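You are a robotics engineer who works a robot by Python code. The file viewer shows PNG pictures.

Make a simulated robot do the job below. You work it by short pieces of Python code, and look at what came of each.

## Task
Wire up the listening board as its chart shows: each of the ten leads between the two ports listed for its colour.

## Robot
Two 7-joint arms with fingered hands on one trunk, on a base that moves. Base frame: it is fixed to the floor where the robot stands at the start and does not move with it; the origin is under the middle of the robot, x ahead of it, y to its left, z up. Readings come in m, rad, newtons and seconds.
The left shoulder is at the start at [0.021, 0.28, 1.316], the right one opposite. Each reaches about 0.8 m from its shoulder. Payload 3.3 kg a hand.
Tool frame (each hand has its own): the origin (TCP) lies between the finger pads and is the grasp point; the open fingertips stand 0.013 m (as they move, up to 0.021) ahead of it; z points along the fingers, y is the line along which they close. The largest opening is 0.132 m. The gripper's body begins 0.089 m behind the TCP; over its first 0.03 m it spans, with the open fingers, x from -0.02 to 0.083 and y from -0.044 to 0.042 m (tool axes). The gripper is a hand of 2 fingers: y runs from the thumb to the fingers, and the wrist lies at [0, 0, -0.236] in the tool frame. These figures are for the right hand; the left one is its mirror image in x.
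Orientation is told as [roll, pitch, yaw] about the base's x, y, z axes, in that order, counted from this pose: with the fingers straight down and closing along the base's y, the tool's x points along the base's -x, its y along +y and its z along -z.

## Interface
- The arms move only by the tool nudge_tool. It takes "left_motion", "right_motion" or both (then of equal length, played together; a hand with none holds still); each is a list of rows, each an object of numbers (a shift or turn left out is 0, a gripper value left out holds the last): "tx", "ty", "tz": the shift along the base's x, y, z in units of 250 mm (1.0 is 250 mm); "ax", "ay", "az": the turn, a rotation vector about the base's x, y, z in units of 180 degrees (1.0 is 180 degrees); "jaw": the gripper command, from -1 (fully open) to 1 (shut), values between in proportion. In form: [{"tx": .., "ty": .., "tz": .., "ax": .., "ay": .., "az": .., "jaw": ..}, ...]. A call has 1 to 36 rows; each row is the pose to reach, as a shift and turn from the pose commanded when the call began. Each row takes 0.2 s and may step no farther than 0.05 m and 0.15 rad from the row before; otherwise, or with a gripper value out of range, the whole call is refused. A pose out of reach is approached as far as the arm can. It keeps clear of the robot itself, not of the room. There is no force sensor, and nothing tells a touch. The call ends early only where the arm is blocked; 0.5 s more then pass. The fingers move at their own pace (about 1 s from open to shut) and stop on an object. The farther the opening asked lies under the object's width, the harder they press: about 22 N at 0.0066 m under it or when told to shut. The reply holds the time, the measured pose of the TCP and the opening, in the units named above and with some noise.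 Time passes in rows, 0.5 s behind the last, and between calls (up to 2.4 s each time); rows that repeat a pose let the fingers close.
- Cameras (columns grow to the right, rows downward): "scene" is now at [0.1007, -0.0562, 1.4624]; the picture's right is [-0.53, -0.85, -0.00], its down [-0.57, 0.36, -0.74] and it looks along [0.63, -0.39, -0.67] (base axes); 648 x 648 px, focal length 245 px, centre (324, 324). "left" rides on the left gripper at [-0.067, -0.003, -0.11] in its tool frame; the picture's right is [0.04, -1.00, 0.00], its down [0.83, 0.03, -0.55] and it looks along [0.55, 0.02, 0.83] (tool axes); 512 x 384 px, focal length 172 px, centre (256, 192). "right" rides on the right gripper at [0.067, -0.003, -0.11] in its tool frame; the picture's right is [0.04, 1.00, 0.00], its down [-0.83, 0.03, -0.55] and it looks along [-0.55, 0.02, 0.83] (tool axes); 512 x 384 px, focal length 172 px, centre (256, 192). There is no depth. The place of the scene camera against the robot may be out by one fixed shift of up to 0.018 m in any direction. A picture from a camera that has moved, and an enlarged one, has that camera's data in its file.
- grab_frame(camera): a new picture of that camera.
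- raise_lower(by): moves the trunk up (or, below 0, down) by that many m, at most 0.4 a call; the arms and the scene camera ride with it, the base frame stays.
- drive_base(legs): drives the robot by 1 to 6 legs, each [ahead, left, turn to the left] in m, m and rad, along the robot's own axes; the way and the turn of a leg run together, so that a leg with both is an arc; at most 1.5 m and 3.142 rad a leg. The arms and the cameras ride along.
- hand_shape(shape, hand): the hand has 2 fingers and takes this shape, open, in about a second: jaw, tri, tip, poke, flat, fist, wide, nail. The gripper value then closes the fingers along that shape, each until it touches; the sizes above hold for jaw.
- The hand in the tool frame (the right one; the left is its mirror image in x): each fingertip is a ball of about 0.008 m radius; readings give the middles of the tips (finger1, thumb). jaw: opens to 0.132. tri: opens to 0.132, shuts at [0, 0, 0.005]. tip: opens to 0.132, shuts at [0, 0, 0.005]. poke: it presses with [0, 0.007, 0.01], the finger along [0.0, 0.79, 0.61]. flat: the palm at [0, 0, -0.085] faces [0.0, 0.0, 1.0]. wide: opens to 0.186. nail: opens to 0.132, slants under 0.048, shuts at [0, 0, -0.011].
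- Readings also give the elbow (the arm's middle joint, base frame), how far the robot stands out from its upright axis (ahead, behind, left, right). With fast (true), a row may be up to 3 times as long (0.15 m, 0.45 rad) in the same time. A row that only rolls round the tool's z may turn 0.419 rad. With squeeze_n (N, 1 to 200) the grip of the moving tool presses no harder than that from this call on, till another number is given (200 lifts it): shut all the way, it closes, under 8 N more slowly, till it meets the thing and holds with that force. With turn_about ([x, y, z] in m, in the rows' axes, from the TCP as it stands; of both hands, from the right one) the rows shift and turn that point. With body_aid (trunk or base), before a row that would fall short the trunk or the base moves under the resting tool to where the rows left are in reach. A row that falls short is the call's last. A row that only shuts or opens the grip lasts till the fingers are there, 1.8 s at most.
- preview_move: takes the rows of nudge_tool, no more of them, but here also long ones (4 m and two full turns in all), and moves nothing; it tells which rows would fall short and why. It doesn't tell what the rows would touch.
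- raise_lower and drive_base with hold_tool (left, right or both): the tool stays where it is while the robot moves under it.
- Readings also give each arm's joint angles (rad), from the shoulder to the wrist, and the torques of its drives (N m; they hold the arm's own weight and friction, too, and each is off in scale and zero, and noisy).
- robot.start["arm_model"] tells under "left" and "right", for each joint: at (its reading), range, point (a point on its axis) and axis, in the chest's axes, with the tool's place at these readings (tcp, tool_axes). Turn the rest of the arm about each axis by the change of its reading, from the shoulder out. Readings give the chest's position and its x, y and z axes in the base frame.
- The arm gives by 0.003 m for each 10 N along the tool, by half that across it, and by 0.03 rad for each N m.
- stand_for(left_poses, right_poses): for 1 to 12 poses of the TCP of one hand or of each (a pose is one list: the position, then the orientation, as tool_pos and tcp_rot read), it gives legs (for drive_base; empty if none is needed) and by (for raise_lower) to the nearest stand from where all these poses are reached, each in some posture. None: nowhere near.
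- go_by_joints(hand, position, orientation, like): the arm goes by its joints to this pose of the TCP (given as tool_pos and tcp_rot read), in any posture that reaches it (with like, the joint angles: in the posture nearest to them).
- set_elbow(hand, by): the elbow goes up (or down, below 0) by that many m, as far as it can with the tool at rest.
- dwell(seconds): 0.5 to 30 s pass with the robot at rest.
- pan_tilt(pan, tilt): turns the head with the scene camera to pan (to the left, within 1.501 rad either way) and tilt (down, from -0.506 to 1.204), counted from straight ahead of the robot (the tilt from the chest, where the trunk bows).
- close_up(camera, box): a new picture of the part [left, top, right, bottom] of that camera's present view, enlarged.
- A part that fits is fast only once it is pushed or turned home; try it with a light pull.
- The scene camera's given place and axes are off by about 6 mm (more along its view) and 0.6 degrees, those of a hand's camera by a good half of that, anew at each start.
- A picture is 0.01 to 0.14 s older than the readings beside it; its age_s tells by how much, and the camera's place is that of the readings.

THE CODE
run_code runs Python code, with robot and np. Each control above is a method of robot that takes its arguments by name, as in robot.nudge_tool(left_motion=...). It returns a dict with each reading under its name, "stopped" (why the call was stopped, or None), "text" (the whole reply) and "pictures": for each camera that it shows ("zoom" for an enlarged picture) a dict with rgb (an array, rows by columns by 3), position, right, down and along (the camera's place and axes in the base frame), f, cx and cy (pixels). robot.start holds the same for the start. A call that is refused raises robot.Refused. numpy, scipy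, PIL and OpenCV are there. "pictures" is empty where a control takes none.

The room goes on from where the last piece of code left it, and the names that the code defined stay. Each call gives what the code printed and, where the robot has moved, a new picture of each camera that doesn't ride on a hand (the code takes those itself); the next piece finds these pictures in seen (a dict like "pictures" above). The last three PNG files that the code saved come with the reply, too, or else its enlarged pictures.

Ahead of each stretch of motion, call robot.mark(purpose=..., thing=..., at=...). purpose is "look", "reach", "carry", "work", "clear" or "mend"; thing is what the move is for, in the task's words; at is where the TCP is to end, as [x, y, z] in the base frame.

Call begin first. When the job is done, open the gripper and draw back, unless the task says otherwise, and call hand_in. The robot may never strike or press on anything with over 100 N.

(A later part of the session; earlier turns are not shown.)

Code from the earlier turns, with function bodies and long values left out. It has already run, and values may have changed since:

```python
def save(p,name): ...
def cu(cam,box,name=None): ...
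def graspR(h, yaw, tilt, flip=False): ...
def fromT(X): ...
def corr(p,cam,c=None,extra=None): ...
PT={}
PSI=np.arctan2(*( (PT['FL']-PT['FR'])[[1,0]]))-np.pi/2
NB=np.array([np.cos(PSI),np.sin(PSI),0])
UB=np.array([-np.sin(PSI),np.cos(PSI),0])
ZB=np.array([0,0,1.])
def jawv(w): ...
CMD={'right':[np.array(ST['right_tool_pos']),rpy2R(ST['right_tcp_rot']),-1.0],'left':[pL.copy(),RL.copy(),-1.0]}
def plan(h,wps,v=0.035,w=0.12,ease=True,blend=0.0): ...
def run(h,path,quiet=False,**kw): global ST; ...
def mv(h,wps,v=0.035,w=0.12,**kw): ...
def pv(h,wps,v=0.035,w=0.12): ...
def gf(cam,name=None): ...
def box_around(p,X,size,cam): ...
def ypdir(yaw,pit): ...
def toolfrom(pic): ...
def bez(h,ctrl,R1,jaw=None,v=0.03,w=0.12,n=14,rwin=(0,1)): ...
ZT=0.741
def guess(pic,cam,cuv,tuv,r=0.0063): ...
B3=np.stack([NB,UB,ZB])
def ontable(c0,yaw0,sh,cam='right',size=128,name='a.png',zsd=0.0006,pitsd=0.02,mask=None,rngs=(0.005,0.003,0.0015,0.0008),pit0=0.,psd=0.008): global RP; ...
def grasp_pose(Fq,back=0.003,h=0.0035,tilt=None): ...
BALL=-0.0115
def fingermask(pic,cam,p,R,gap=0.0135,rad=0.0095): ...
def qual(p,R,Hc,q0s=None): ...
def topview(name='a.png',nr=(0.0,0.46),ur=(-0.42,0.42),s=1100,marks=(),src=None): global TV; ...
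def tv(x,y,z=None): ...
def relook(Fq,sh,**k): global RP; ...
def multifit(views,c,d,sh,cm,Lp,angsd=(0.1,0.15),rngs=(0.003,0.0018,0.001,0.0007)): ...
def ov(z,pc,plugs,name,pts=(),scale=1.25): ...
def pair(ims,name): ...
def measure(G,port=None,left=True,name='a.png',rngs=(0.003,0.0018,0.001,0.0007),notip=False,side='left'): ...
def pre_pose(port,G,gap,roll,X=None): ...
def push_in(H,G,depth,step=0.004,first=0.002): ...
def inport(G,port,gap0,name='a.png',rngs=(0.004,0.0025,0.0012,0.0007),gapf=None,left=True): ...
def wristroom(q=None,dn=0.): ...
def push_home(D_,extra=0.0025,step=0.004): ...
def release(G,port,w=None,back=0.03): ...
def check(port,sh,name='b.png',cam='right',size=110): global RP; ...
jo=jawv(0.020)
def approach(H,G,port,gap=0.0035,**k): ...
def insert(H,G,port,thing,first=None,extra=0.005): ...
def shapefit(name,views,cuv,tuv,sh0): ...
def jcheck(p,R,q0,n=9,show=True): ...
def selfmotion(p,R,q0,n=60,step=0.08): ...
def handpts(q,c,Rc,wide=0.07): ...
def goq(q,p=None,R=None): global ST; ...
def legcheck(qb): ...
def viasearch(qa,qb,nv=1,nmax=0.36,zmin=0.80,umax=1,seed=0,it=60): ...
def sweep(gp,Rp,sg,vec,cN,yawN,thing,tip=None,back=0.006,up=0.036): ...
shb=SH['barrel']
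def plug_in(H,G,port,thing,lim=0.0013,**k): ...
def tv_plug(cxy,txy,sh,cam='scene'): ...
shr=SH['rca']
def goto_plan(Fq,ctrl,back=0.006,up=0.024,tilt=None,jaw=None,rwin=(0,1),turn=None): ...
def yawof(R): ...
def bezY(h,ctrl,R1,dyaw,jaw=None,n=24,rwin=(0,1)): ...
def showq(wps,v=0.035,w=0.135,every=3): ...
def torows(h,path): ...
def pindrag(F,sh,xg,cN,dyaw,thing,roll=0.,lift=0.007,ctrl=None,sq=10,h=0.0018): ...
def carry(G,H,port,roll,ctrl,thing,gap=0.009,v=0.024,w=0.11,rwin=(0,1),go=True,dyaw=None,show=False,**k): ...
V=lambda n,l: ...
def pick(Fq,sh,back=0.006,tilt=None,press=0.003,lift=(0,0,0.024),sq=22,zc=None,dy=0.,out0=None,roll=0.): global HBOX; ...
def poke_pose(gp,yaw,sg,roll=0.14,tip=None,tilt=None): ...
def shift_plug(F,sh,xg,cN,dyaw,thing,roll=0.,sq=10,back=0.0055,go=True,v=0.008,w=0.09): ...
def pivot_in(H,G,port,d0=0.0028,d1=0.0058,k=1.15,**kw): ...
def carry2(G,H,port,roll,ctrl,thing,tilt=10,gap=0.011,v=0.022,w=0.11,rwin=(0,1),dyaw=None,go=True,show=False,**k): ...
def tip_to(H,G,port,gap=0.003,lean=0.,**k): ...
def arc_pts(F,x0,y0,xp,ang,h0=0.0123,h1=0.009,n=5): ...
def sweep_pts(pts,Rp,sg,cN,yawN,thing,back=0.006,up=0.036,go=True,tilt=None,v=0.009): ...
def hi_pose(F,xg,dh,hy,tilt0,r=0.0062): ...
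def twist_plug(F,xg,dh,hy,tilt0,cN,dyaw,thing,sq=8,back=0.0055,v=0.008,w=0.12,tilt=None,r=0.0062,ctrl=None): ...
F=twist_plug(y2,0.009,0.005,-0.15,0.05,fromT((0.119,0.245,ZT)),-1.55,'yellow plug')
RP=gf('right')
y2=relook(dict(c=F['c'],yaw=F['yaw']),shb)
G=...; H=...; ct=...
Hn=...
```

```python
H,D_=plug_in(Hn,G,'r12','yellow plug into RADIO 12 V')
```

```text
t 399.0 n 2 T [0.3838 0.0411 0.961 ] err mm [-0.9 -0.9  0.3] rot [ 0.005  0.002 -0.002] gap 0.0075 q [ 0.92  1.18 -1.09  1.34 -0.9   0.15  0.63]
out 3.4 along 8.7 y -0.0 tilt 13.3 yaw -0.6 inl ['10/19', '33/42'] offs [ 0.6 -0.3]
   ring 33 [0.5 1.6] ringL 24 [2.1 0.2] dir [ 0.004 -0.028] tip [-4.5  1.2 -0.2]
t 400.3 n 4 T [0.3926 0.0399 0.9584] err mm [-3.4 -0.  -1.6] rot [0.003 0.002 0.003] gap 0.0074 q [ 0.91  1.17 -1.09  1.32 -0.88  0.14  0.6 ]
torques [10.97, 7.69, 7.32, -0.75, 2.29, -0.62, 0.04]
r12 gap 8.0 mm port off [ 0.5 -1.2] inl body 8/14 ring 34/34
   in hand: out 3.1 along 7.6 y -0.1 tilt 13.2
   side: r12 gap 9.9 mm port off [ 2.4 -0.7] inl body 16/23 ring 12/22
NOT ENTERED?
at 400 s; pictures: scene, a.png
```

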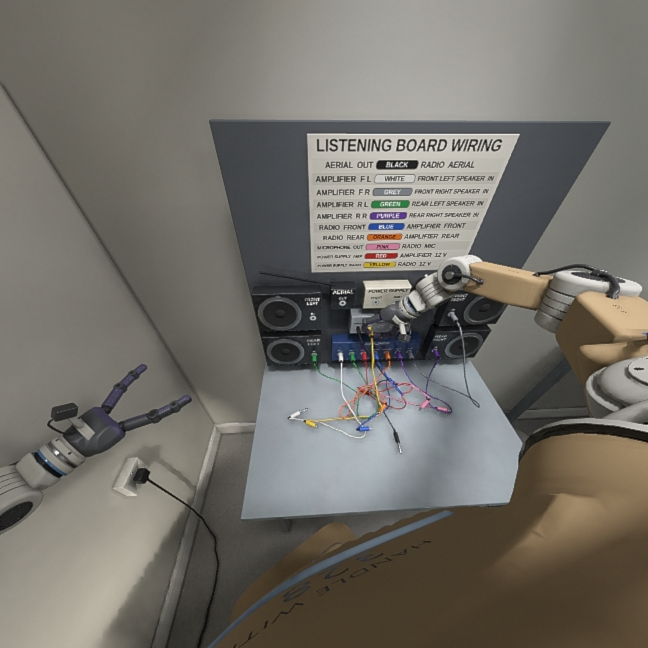

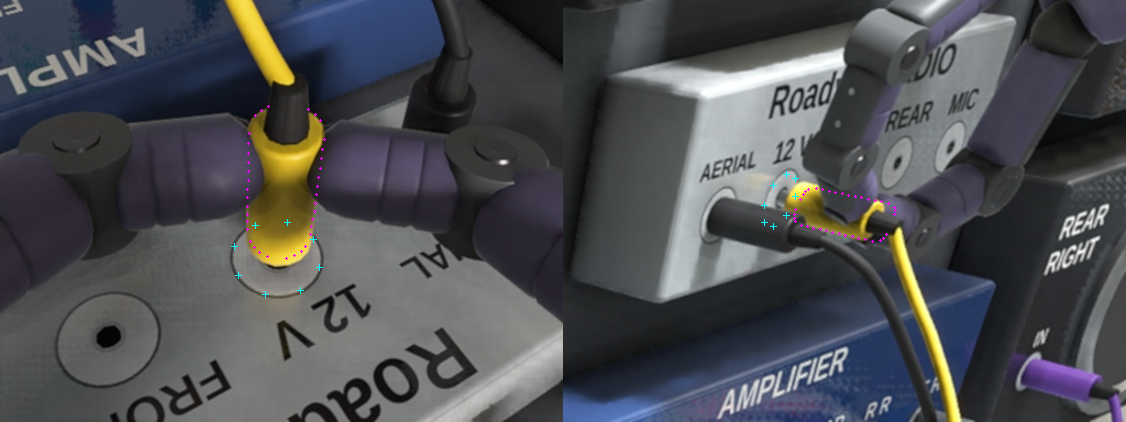

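```python
Zl=cu('left',box_around(corr(gf('left'),'left'),PT['r12']-NB*0.015,40,'left'));save(Zl,'b.png')
Z=cu('right',[214,175,300,240]);save(Z,'c.png')
G['along'],G['out']=0.008,0.003
H2=measure(G,'r12',notip=True)
```

```text
out 4.4 along 8.5 y -0.1 tilt 7.8 yaw -0.6 inl ['13/16', '14/21'] offs [0.4 0.1]
   ring 31 [ 0.5 -1.1] ringL 21 [2.1 0. ] dir [-0.044  0.082] tip [ 2.2 -0.8  1.6]
at 400 s; pictures: b.png, c.png, a.png
```

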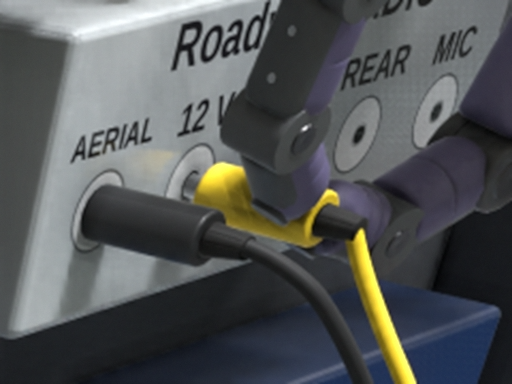

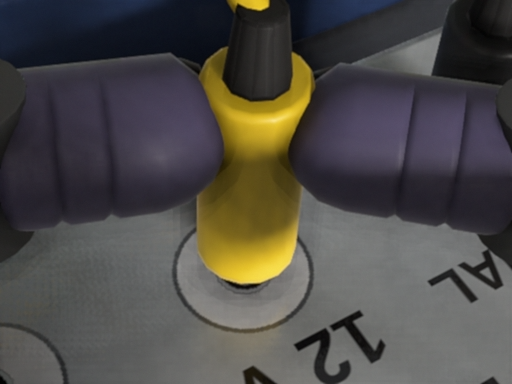

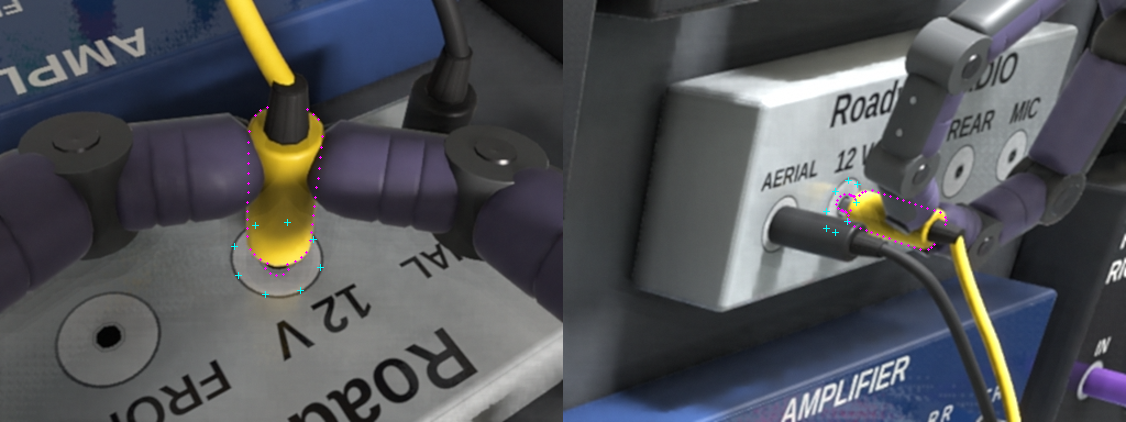

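```python
p0,R0_,_=CMD['right'];dl=(B3@H2['d'])[1:]*0.0325
V=lambda n,l:p0+B3.T@np.array([n,l[0],l[1]])
r=run('right',[(p,R0_,1.0) for p in (V(-0.0015,dl*0.5),V(-0.001,dl*1.05),V(0.002,dl*1.05),V(0.004,dl*1.05))]);print(r['right_joint torques'])
G['hd']=R0_.T@NB;G['hc']=np.array([0,0.0004,BALL])+G['hd']*0.0085+np.array([G['hd'][2],0,-G['hd'][0]])*0.004;G['along'],G['out']=0.0085,0.004
H2=measure(G,'r12',notip=True)
Zl=cu('left',box_around(corr(gf('left'),'left'),PT['r12']-NB*0.015,40,'left'));save(Zl,'b.png')
```

```text
t 401.6 n 4 T [0.3955 0.0382 0.9609] err mm [-4.4  0.2 -1.9] rot [0.002 0.002 0.007] gap 0.0066 q [ 0.93  1.16 -1.09  1.29 -0.89  0.15  0.58]
[12.84, 8.95, 8.58, -1.75, 3.7, -1.45, 0.13]
out 3.5 along 7.3 y 0.1 tilt 12.7 yaw -0.4 inl ['16/17', '15/16'] offs [0.7 2.5]
   ring 30 [ 0.9 -0.5] ringL 10 [-4.9 -1.3] dir [0.009 0.012] tip [ 4.3 -0.6  1.3]
at 402 s; pictures: scene, a.png, b.png
```

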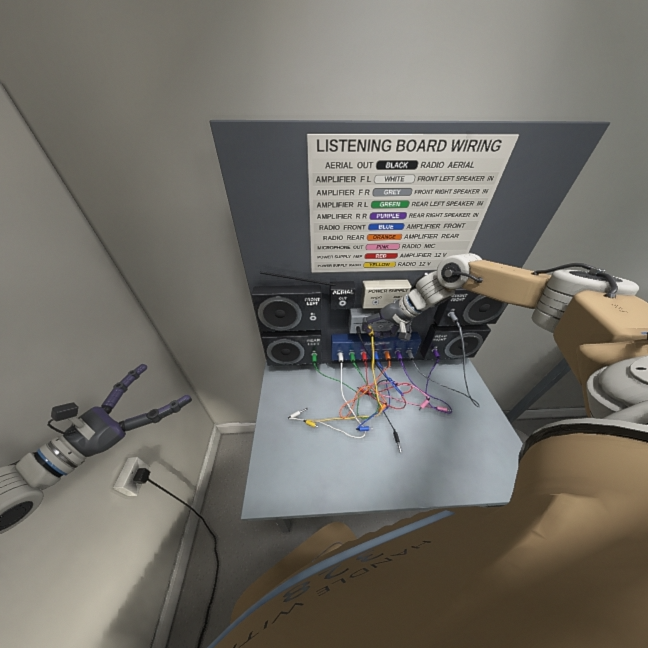

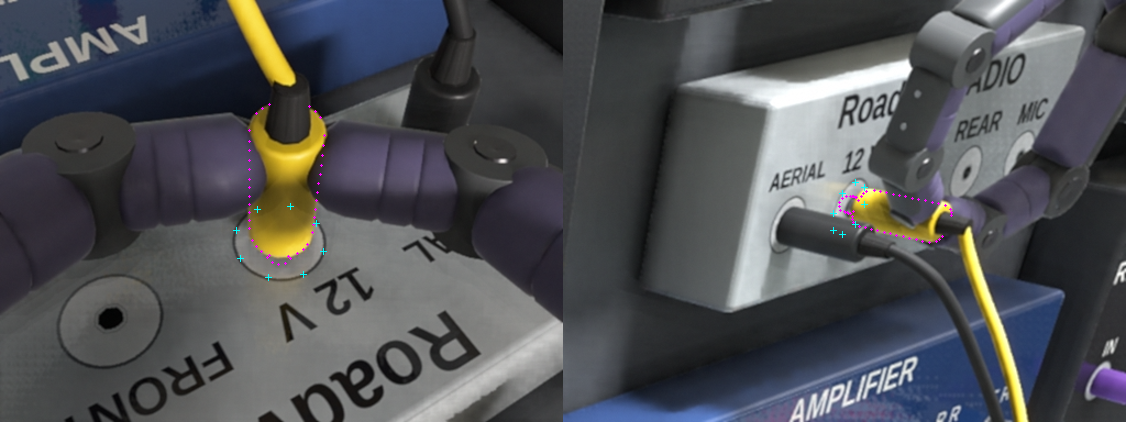

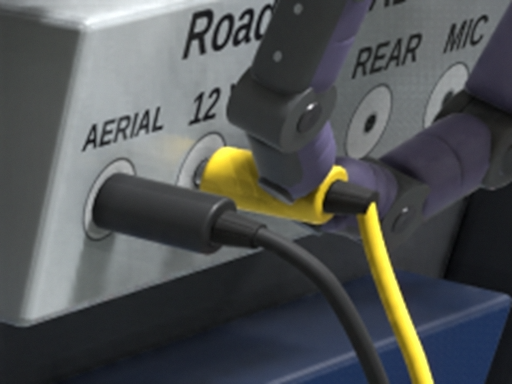

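```python
D_=dict(gap=0.0045)
push_home(D_,extra=0.0015,step=0.003);D_=inport(G,'r12',0.0,name='a.png',rngs=(0.003,0.002,0.001,0.0007))
Zl=cu('left',box_around(corr(gf('left'),'left'),PT['r12']-NB*0.015,40,'left'));save(Zl,'b.png')
```

```text
t 402.4 n 2 T [0.3999 0.039  0.9603] err mm [-5.5  1.6 -2.5] rot [0.002 0.006 0.006] gap 0.0066 q [ 0.95  1.14 -1.1   1.24 -0.91  0.16  0.56]
torques [15.14, 8.9, 9.55, -2.26, 4.69, -1.45, 0.04]
r12 gap -1.3 mm port off [0.5 1.2] inl body 9/18 ring 31/31
   in hand: out 4.1 along 8.9 y -0.1 tilt 13.0
   side: r12 gap -3.6 mm port off [-2.6  1. ] inl body 15/25 ring 1/7
at 402 s; pictures: scene, a.png, b.png
```

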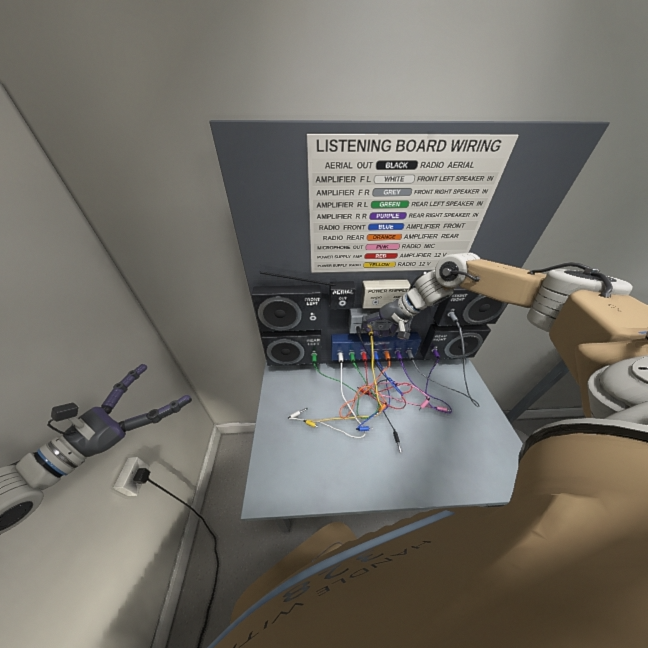

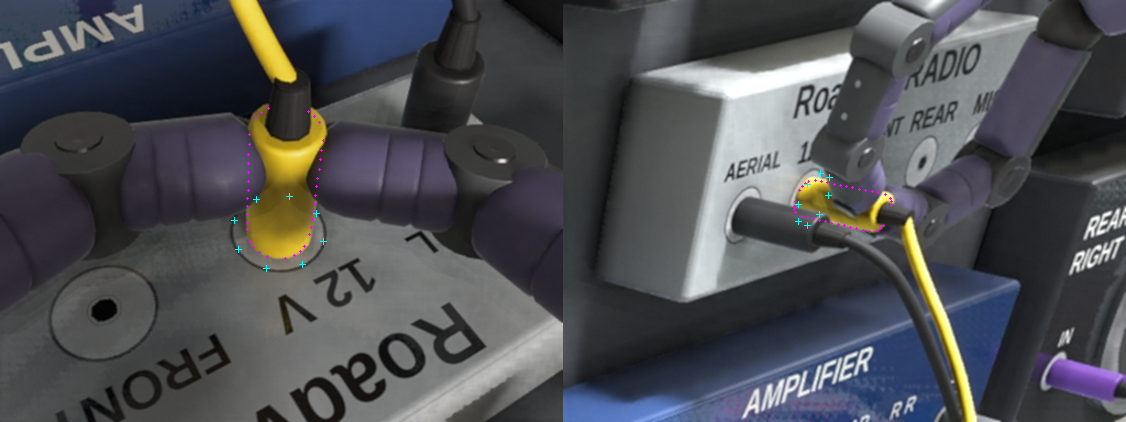

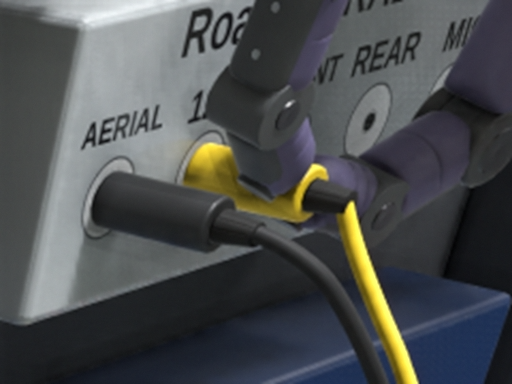

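```python
release(G,'r12');topview('a.png');topview('c.png',nr=(0.12,0.44),ur=(-0.2,0.16),s=2700)
```

```text
t 405.4 n 8 T [0.3496 0.0201 0.9928] err mm [ 0.8 -0.9 -1.4] rot [ 0.001 -0.002  0.001] gap 0.0199 q [ 0.86  1.39 -1.09  1.65 -0.81  0.12  0.76]
r12 gap -0.9 mm port off [-0.1 -0.1] inl body 19/38 ring 33/34
at 405 s; pictures: scene, b.png, a.png, c.png
```

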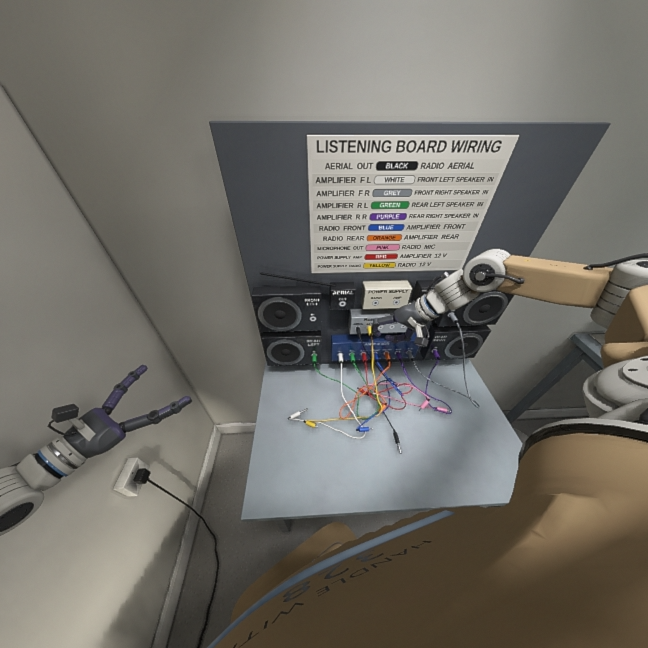

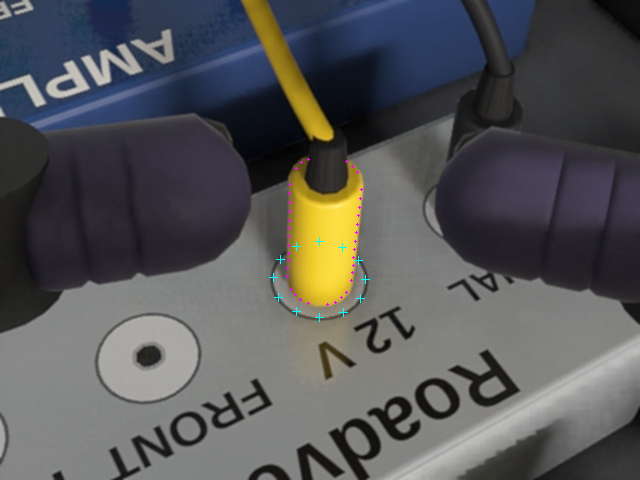

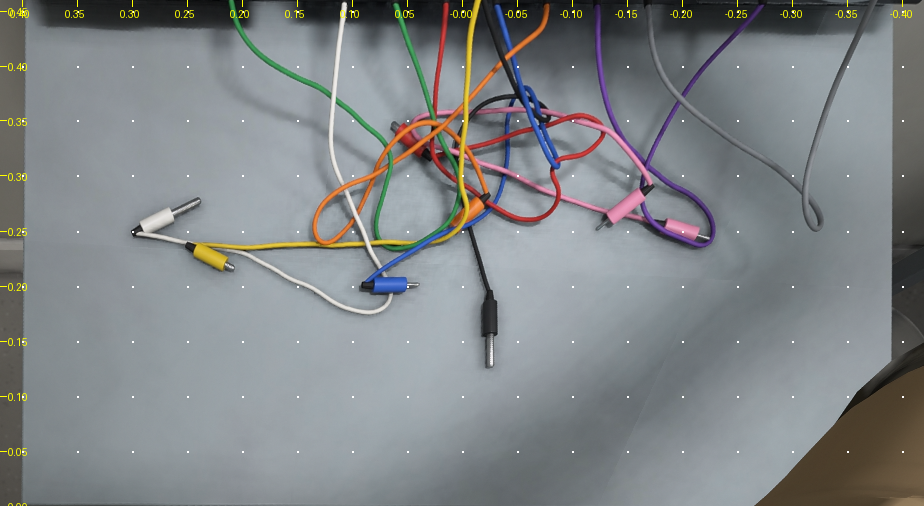

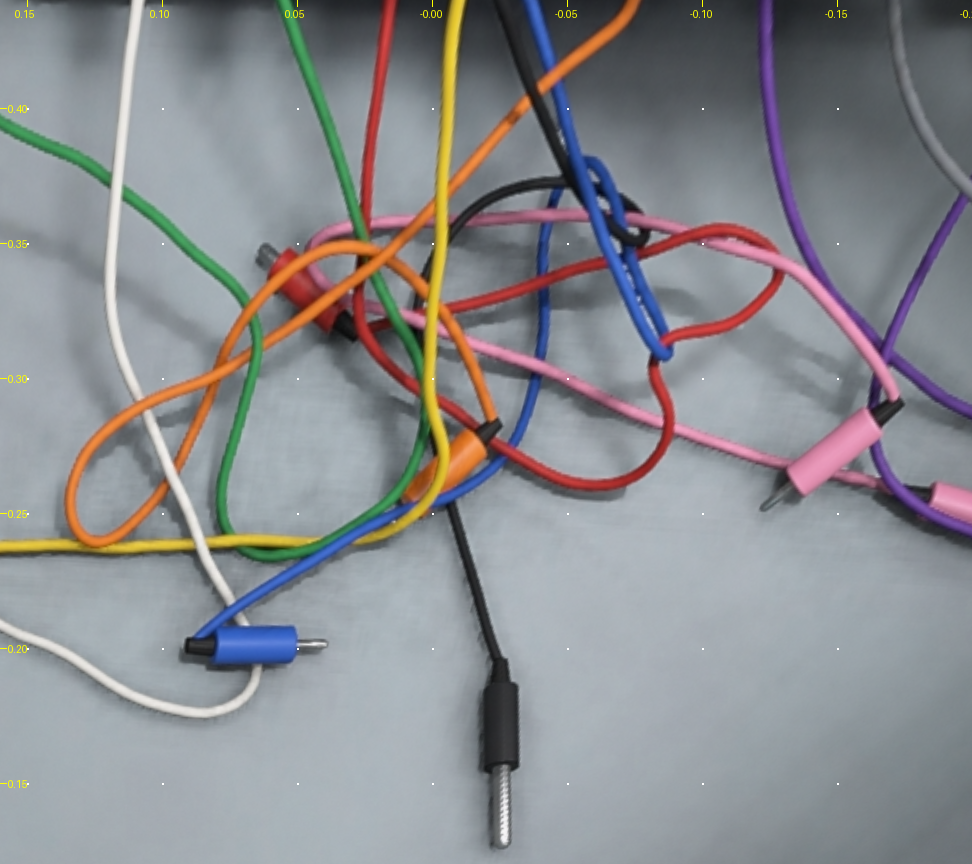

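```python
b0=ontable(tv(255,645,ZT+0.009),PSI-1.56,shr,cam='scene',size=60,name='a.png',zsd=0.002,rngs=(0.004,0.002,0.001),psd=0.003)
c=b0['c'].copy();Rg=graspR('right',b0['yaw'],0.05);pd=c+ypdir(b0['yaw'],0)*0.008+ZB*0.002-Rg[:,2]*BALL;hov=pd+ZB*0.022;p0=CMD['right'][0]
wps=bez('right',[p0-NB*0.12+UB*0.02,hov+ZB*0.12-NB*0.02,hov],Rg,jaw=jo,rwin=(0.1,1))
tcp,R2=grasp_pose(dict(c=fromT((0.165,-0.11,0.7473)),yaw=PSI-1.25))
w2=wps+[(pd,Rg),(pd+ZB*0.025,Rg),(tcp+ZB*0.025,R2),(tcp,R2)]
showq(w2,w=0.135,every=2);print(pv('right',w2,w=0.135))
```

```text
plug T [0.1982 0.0675 0.7525] yaw-board -1.533 pit -0.039 inl 44 49 53
0 [0.332 0.024 0.993] [ 0.82  1.42 -1.08  1.72 -0.78  0.09  0.8 ] 0.0000 max n 0.340 min z 0.957
2 [0.279 0.034 0.979] [ 0.72  1.47 -1.07  2.01 -0.74 -0.17  1.15] 0.0000 max n 0.293 min z 0.945
4 [0.244 0.042 0.953] [ 0.68  1.38 -1.07  2.13 -0.87 -0.42  1.52] 0.0000 max n 0.275 min z 0.925
6 [0.218 0.049 0.918] [ 0.69  1.22 -1.11  2.12 -1.04 -0.59  1.89] 0.0000 max n 0.264 min z 0.896
8 [0.202 0.054 0.876] [ 0.7   1.06 -1.17  1.99 -1.15 -0.67  2.19] 0.0000 max n 0.260 min z 0.860
10 [0.195 0.057 0.827] [ 0.68  0.9  -1.2   1.75 -1.18 -0.67  2.36] 0.0000 max n 0.261 min z 0.819
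12 [0.197 0.059 0.775] [ 0.64  0.73 -1.16  1.4  -1.15 -0.62  2.39] 0.0000 max n 0.267 min z 0.774
14 [0.197 0.05  0.768] [ 0.59  0.71 -1.07  1.34 -1.18 -0.64  2.35] 0.0000 max n 0.267 min z 0.768
16 [ 0.183 -0.017  0.766] [ 0.48  0.87 -1.06  1.47 -1.12 -0.66  2.22] 0.0000 max n 0.252 min z 0.766
18 [ 0.17  -0.084  0.765] [ 0.35  1.02 -1.06  1.56 -1.   -0.67  2.05] 0.0000 max n 0.237 min z 0.765
20 [ 0.165 -0.109  0.74 ] [ 0.27  1.01 -1.05  1.47 -0.85 -0.66  1.87] 0.0000 max n 0.231 min z 0.740
20 [ 0.165 -0.109  0.74 ] [ 0.27  1.01 -1.05  1.47 -0.85 -0.66  1.87] 0.0000 max n 0.231 min z 0.740
every row is in reach
right fingertips at the last pose, as now bent (base frame): [[0.444, -0.497, 0.75], [0.407, -0.494, 0.75]]
at 405 s; pictures: scene, a.png
```

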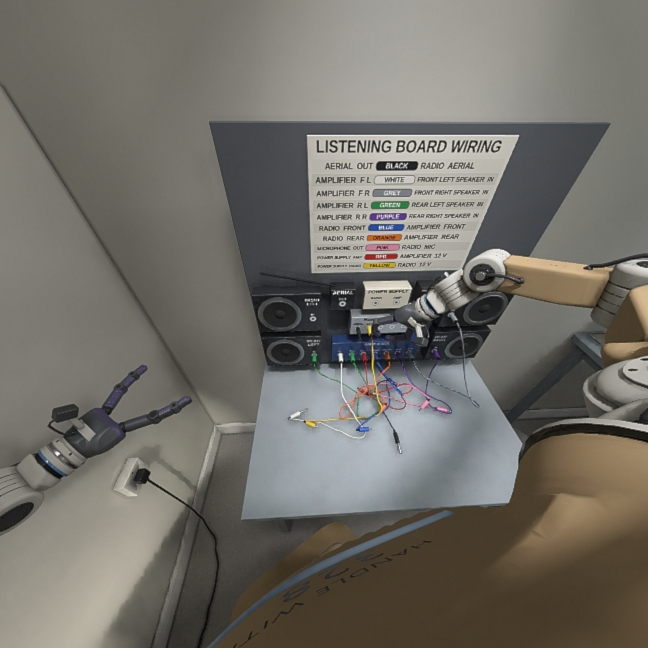

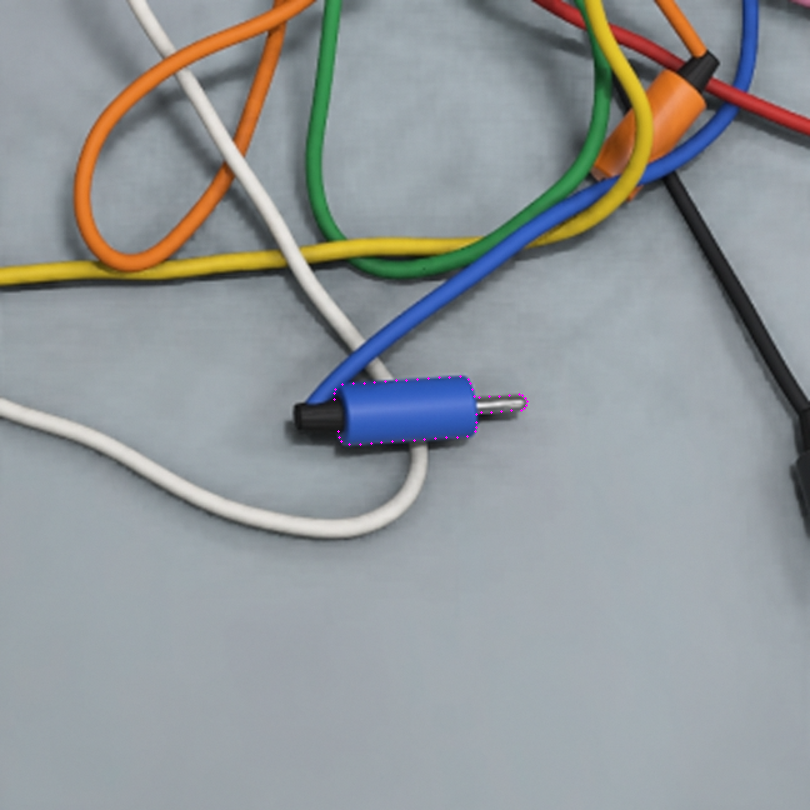

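```python
robot.mark(purpose='reach',thing='blue plug',at=pd.tolist())
r=mv('right',wps,v=0.03,w=0.135)
RP=gf('right');p,R=toolfrom(RP)
b0=ontable(b0['c'],b0['yaw'],shr,mask=lambda zz:fingermask(zz,'right',p,R,gap=0.018),zsd=0.0012,pitsd=0.04,pit0=-0.02,rngs=(0.003,0.0015,0.0008));save(RP,'b.png')
```

```text
t 409.1 n 14 T [0.1996 0.0585 0.7642] err mm [ 0.8 -0.9 -0.8] rot [-0.003 -0.001 -0.   ] gap 0.0199 q [ 0.68  0.73 -1.24  1.36 -1.13 -0.57  2.45]
plug T [0.1985 0.0679 0.7529] yaw-board -1.504 pit -0.121 inl 43 48 53
at 409 s; pictures: scene, a.png, b.png
```

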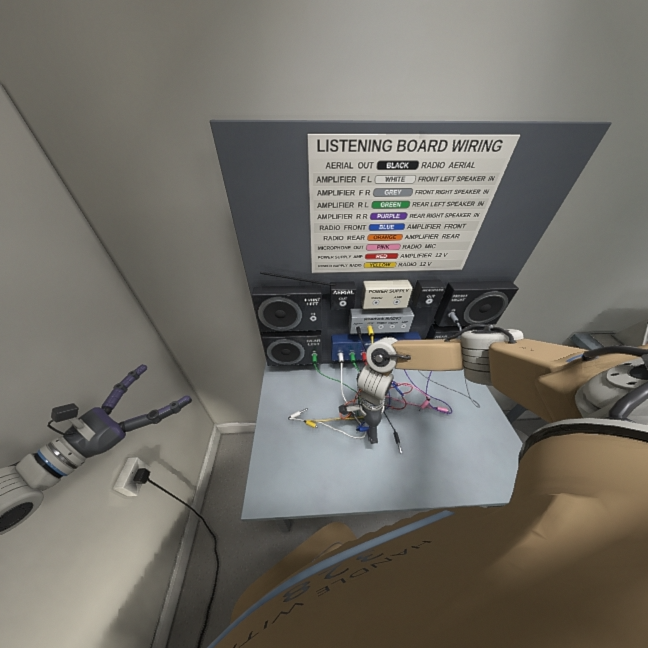

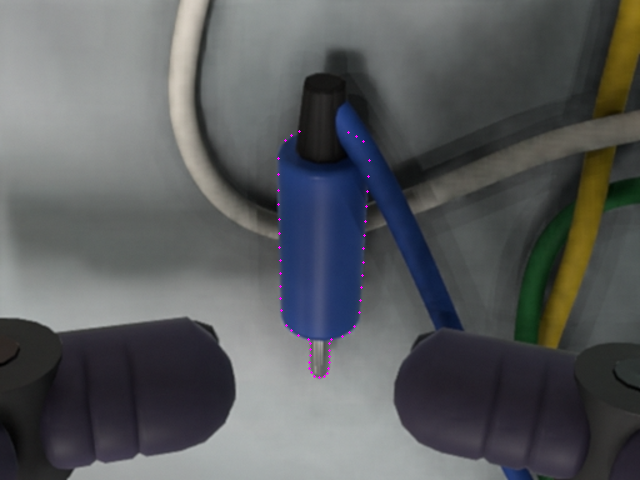

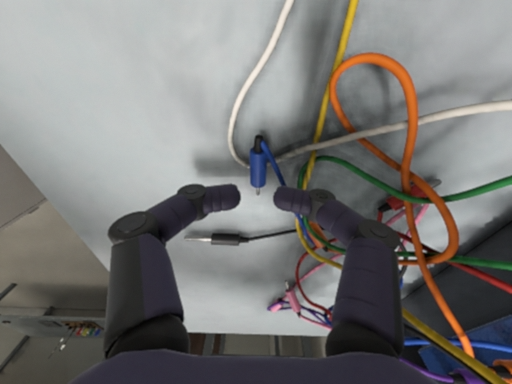

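```python
d=ypdir(b0['yaw'],0);Rg=graspR('right',b0['yaw'],0.05);g=b0['c']+d*0.009;g[2]=0.7535
err=toolfrom(RP)[0]-CMD['right'][0];pd=g-Rg[:,2]*BALL-err;jn=jawv(0.016)
path=plan('right',[(pd+ZB*0.012,Rg,jn,0.008),(pd,Rg,jn,0.005)])+[(pd,Rg,1.0),(pd,Rg,1.0),(pd+ZB*0.006,Rg,1.0),(pd+ZB*0.016+d*0.004,Rg,1.0)]
r=run('right',path,squeeze_n=14);save(cu('right',[184,130,328,238]),'c.png');save(gf('right'),'b.png')
```

```text
t 412.1 n 9 T [0.2005 0.0563 0.7592] err mm [0.8 0.  1.3] rot [0.    0.004 0.002] gap 0.0074 q [ 0.68  0.72 -1.25  1.32 -1.1  -0.56  2.38]
at 412 s; pictures: scene, c.png, b.png
```

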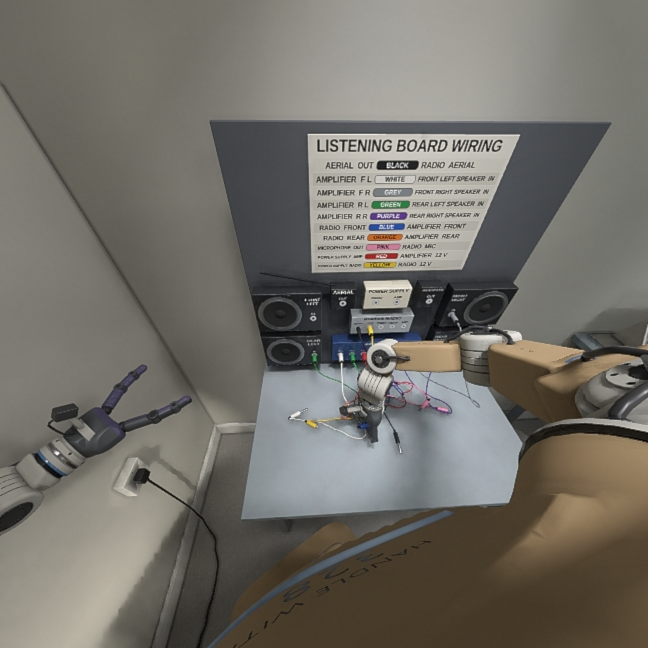

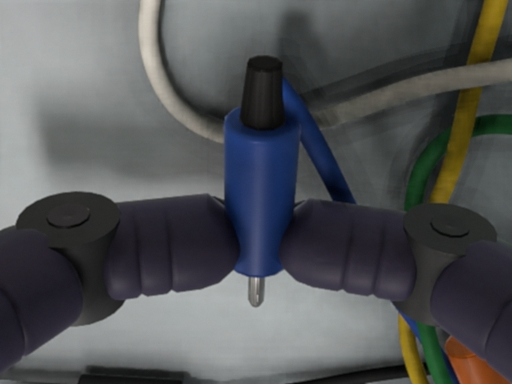

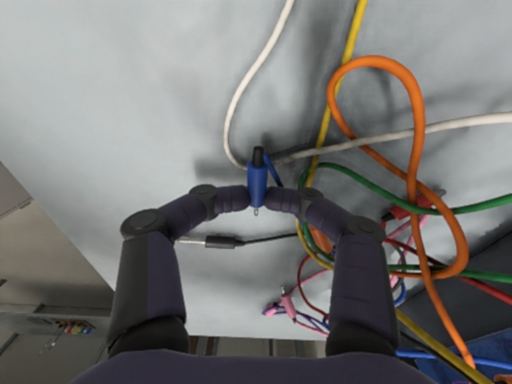

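```python
def lay_down(cN,yN,xg,hb,ctrl,thing,tilt0=0.05,back=0.006,tilt=None,v=0.018,w=0.1,dyaw=None):
    """set the plug held xg ahead of its centre down at cN (ball height hb), open, and hover over the grip place"""
    err=toolfrom(RP)[0]-RPCMD;RN=graspR('right',yN,tilt0);cc=np.array([cN[0],cN[1],ZT+0.0067]);g=cc+ypdir(yN,0)*xg;g[2]=hb;pN=g-RN[:,2]*BALL-err
    C=[f(CMD['right'][0],pN) for f in ctrl]+[pN+ZB*0.007];wps=bez('right',C,RN,jaw=1.0,rwin=(0,0.9)) if dyaw is None else bezY('right',C,RN,dyaw,jaw=1.0,rwin=(0,0.9))
    p2=plan('right',wps+[(pN,RN,1.0,0.005)],v,w);sv=list(CMD['right']);CMD['right']=[pN,RN,jo]
    tcp,R2=grasp_pose(dict(c=cc,yaw=yN),back=back,h=0.0015,tilt=tilt);hov=tcp-R2[:,2]*0.018-err
    p3=[(pN,RN,jo),(pN,RN,jo)]+plan('right',[(pN+ZB*0.007,RN,jo),(hov,R2,jo)],0.008,0.08);CMD['right']=sv
    txt=robot.preview_move(right_motion=torows('right',(p2+p3)[:36]))['text'].split('\n')[0];print(txt)
    if 'every row' not in txt:return None
    robot.mark(purpose='carry',thing=thing+': lay it clear of the cords',at=pN.tolist());run('right',p2+p3)
    robot.mark(purpose='reach',thing=thing,at=tcp.tolist());return dict(c=cc,yaw=yN)
RP=gf('right');RPCMD=CMD['right'][0].copy()
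F=lay_down(fromT((0.162,-0.115,ZT)),PSI-1.25,0.009,0.7508,[lambda p,q:fromT((0.14,0.02,0.775)),lambda p,q:fromT((0.125,-0.08,0.775))],'blue plug',tilt=np.radians(12))
RP=gf('right');save(RP,'b.png');save(cu('right',[156,90,356,240]),'a.png')
```

```text
every row is in reach
t 417.4 n 21 T [ 0.1617 -0.1083  0.7557] err mm [ 0.3 -0.8  0. ] rot [ 0.003 -0.002  0.003] gap 0.0203 q [ 0.48  1.08 -1.37  1.6  -0.85 -0.64  2.07]
at 418 s; pictures: scene, b.png, a.png
```

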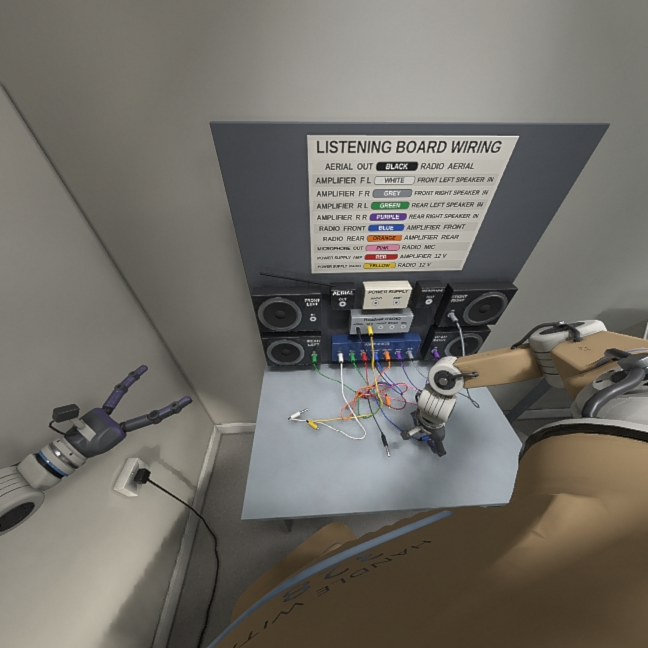

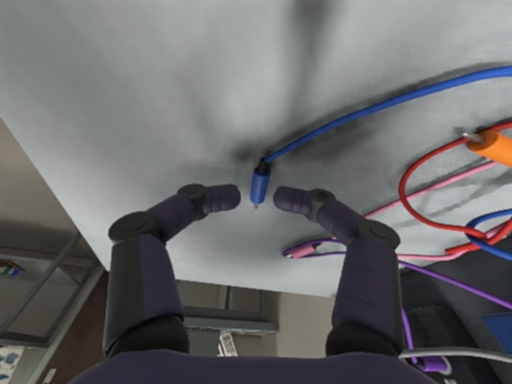

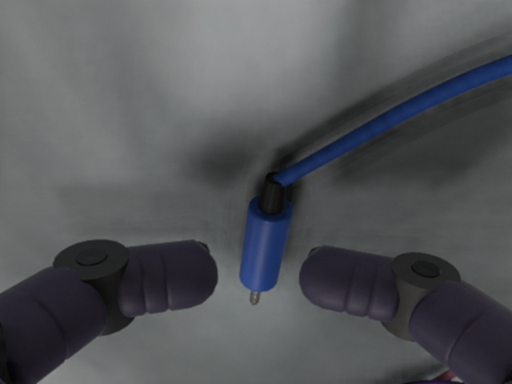

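```python
g=guess(RP,'right',(260,185),(255.5,208));p,R=toolfrom(RP)
b0=ontable(g[0],g[1],shr,mask=lambda zz:fingermask(zz,'right',p,R,gap=0.018),zsd=0.0008,pitsd=0.01,rngs=(0.003,0.0015,0.0008))
if b0['inl']>30:
    G=pick(b0,shr,back=0.0065,tilt=np.radians(12),zc=0.7475)
    H=measure(G,left=False,name='b.png');topview('c.png',nr=(0.12,0.44),ur=(-0.2,0.16),s=2700)
```

```text
plug T [ 0.165  -0.1122  0.7501] yaw-board -1.328 pit -0.001 inl 51 51 53
t 420.0 n 8 T [ 0.1645 -0.1067  0.7345] err mm [1.3 0.2 2.2] rot [ 0.004  0.003 -0.002] gap 0.0137 q [ 0.47  1.01 -1.36  1.46 -0.82 -0.6   2.08]
t 421.4 n 4 T [ 0.1638 -0.1071  0.7565] err mm [ 0.5 -0.   0.2] rot [ 0.004  0.001 -0.002] gap 0.0083 q [ 0.48  1.06 -1.33  1.57 -0.89 -0.62  2.14]
out 1.5 along 7.6 y 0.1 tilt 13.1 yaw -0.2 inl ['37/37'] offs []
at 422 s; pictures: scene, a.png, b.png, c.png
```

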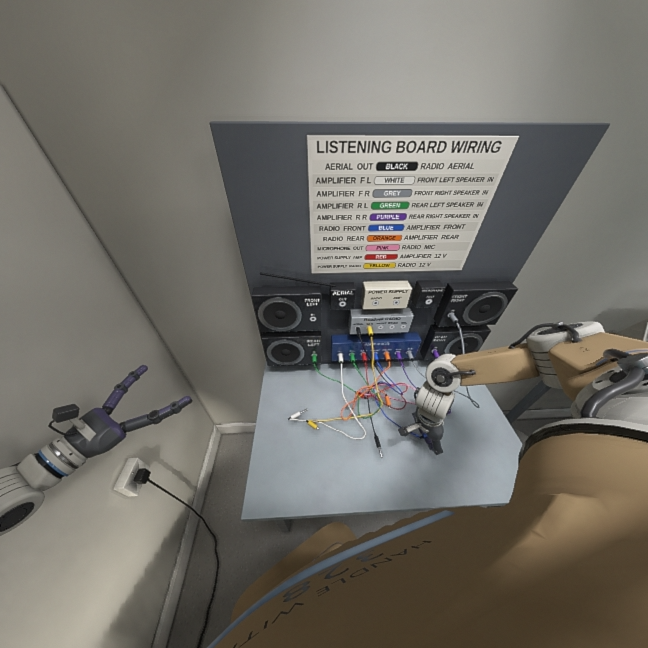

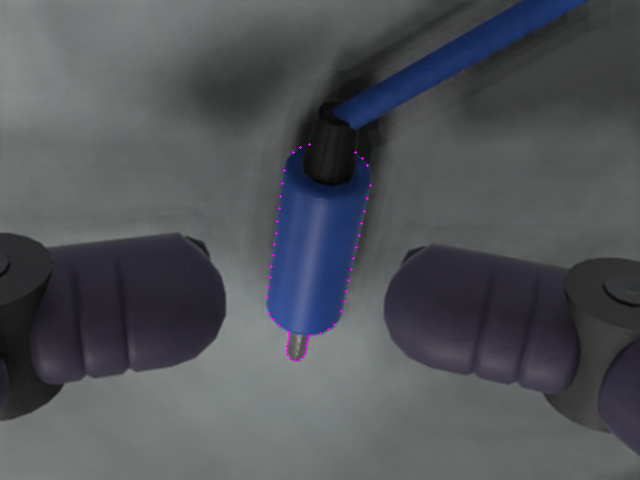

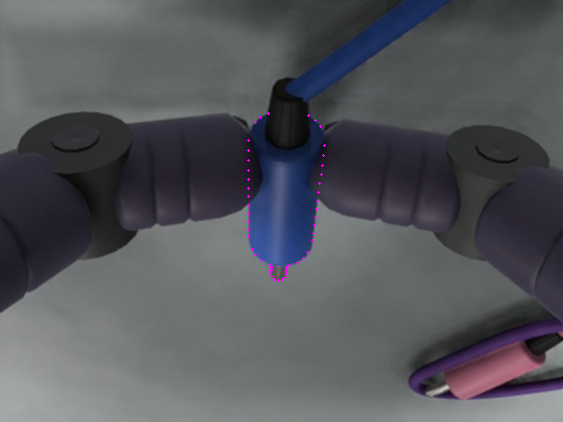

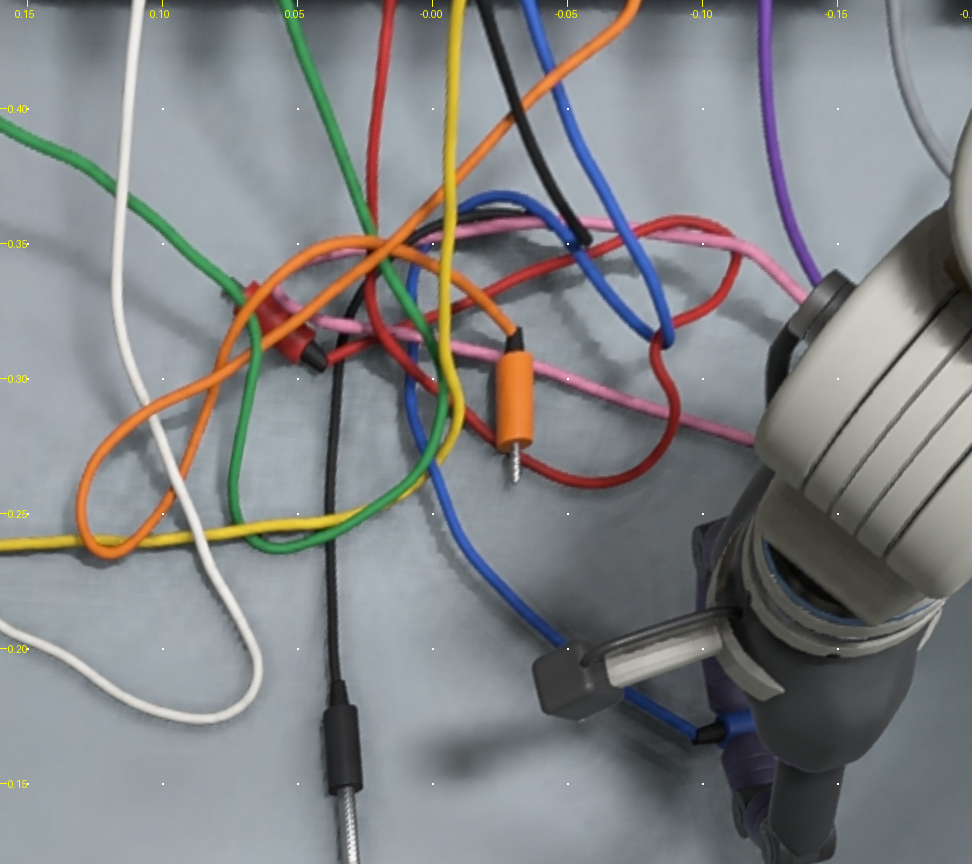

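```python
ct=[lambda p,q:fromT((0.20,-0.08,0.85)),lambda p,q:fromT((0.25,-0.04,0.95)),lambda p,q:q-NB*0.07-UB*0.015+ZB*0.012,lambda p,q:q-NB*0.035-UB*0.006]
Hn=carry2(G,H,'rFRONT',0.55,ct,'blue plug to RADIO FRONT',tilt=11,rwin=(0.05,0.8),v=0.02)
```

```text
every row is in reach
t 427.6 n 20 T [0.3758 0.0029 0.9586] err mm [ 0.6 -2.6 -0.1] rot [ 0.    -0.005 -0.002] gap 0.0073 q [ 0.86  1.25 -1.08  1.33 -0.88  0.22  0.58]
wrist room at home [11. 32.]
out 2.6 along 8.4 y 0.2 tilt 11.2 yaw -0.9 inl ['30/37', '30/37'] offs [0.3 0.1]
   ring 41 [-0.4  0.3] ringL 30 [2.9 0.6] dir [-0.015 -0.007] tip [-8.3 -0.1 -2.1]
at 428 s; pictures: scene, a.png
```

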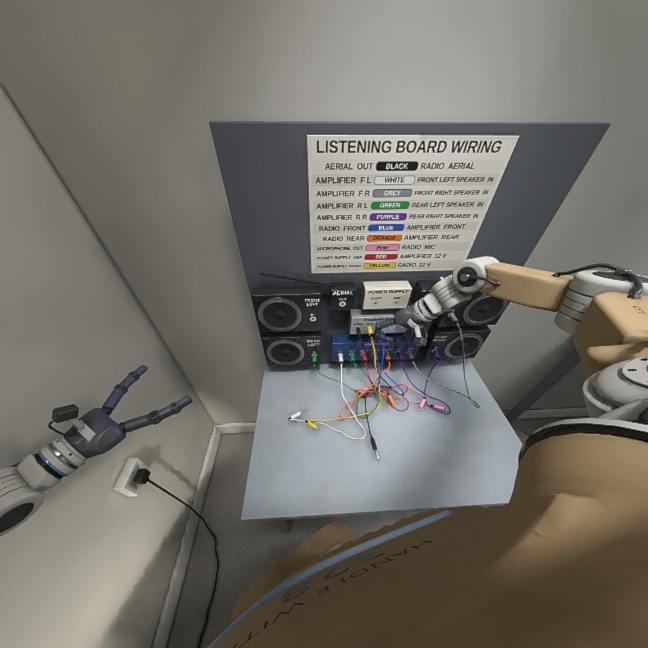

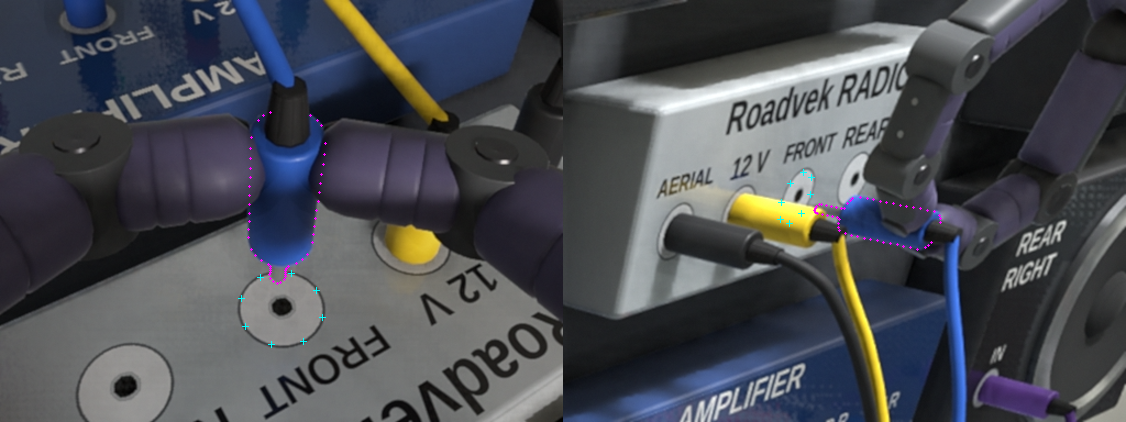

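```python
H,D_=plug_in(Hn,G,'rFRONT','blue plug into RADIO FRONT')
```

```text
t 429.5 n 2 T [0.3795 0.0042 0.9597] err mm [ 0.2 -0.6 -0.9] rot [ 0.005  0.004 -0.002] gap 0.0073 q [ 0.88  1.24 -1.08  1.29 -0.91  0.24  0.55]
out 2.5 along 8.4 y 0.3 tilt 11.3 yaw -0.9 inl ['23/26', '40/42'] offs [0.4 0.2]
   ring 36 [ 0.4 -0.2] ringL 30 [2.9 0.6] dir [ 0.004 -0.011] tip [-4.8  0.1 -0.2]
t 431.1 n 5 T [0.3913 0.0045 0.9606] err mm [-2.3  0.8  0.2] rot [0.002 0.003 0.   ] gap 0.0072 q [ 0.92  1.2  -1.09  1.21 -0.93  0.25  0.5 ]
torques [11.01, 7.54, 6.83, -0.87, 2.05, -0.28, 0.06]
rFRONT gap 5.5 mm port off [-0.4  0.5] inl body 15/19 ring 27/34
   in hand: out 2.7 along 8.7 y -0.6 tilt 11.3
   side: rFRONT gap 5.5 mm port off [3.1 1. ] inl body 16/24 ring 26/30
t 432.3 n 3 T [0.3975 0.0051 0.9598] err mm [-6.   3.1 -0.6] rot [0.002 0.007 0.005] gap 0.007 q [ 0.96  1.16 -1.11  1.13 -0.96  0.27  0.46]
torques [13.98, 8.03, 8.67, -1.86, 4.29, -1.12, 0.05]
rFRONT gap -0.3 mm port off [-0.7 -0.6] inl body 9/22 ring 34/34
   in hand: out 3.0 along 8.3 y -0.1 tilt 11.1
   side: rFRONT gap -0.3 mm port off [3.3 0.1] inl body 17/25 ring 19/25
at 433 s; pictures: scene, a.png, b.png
```

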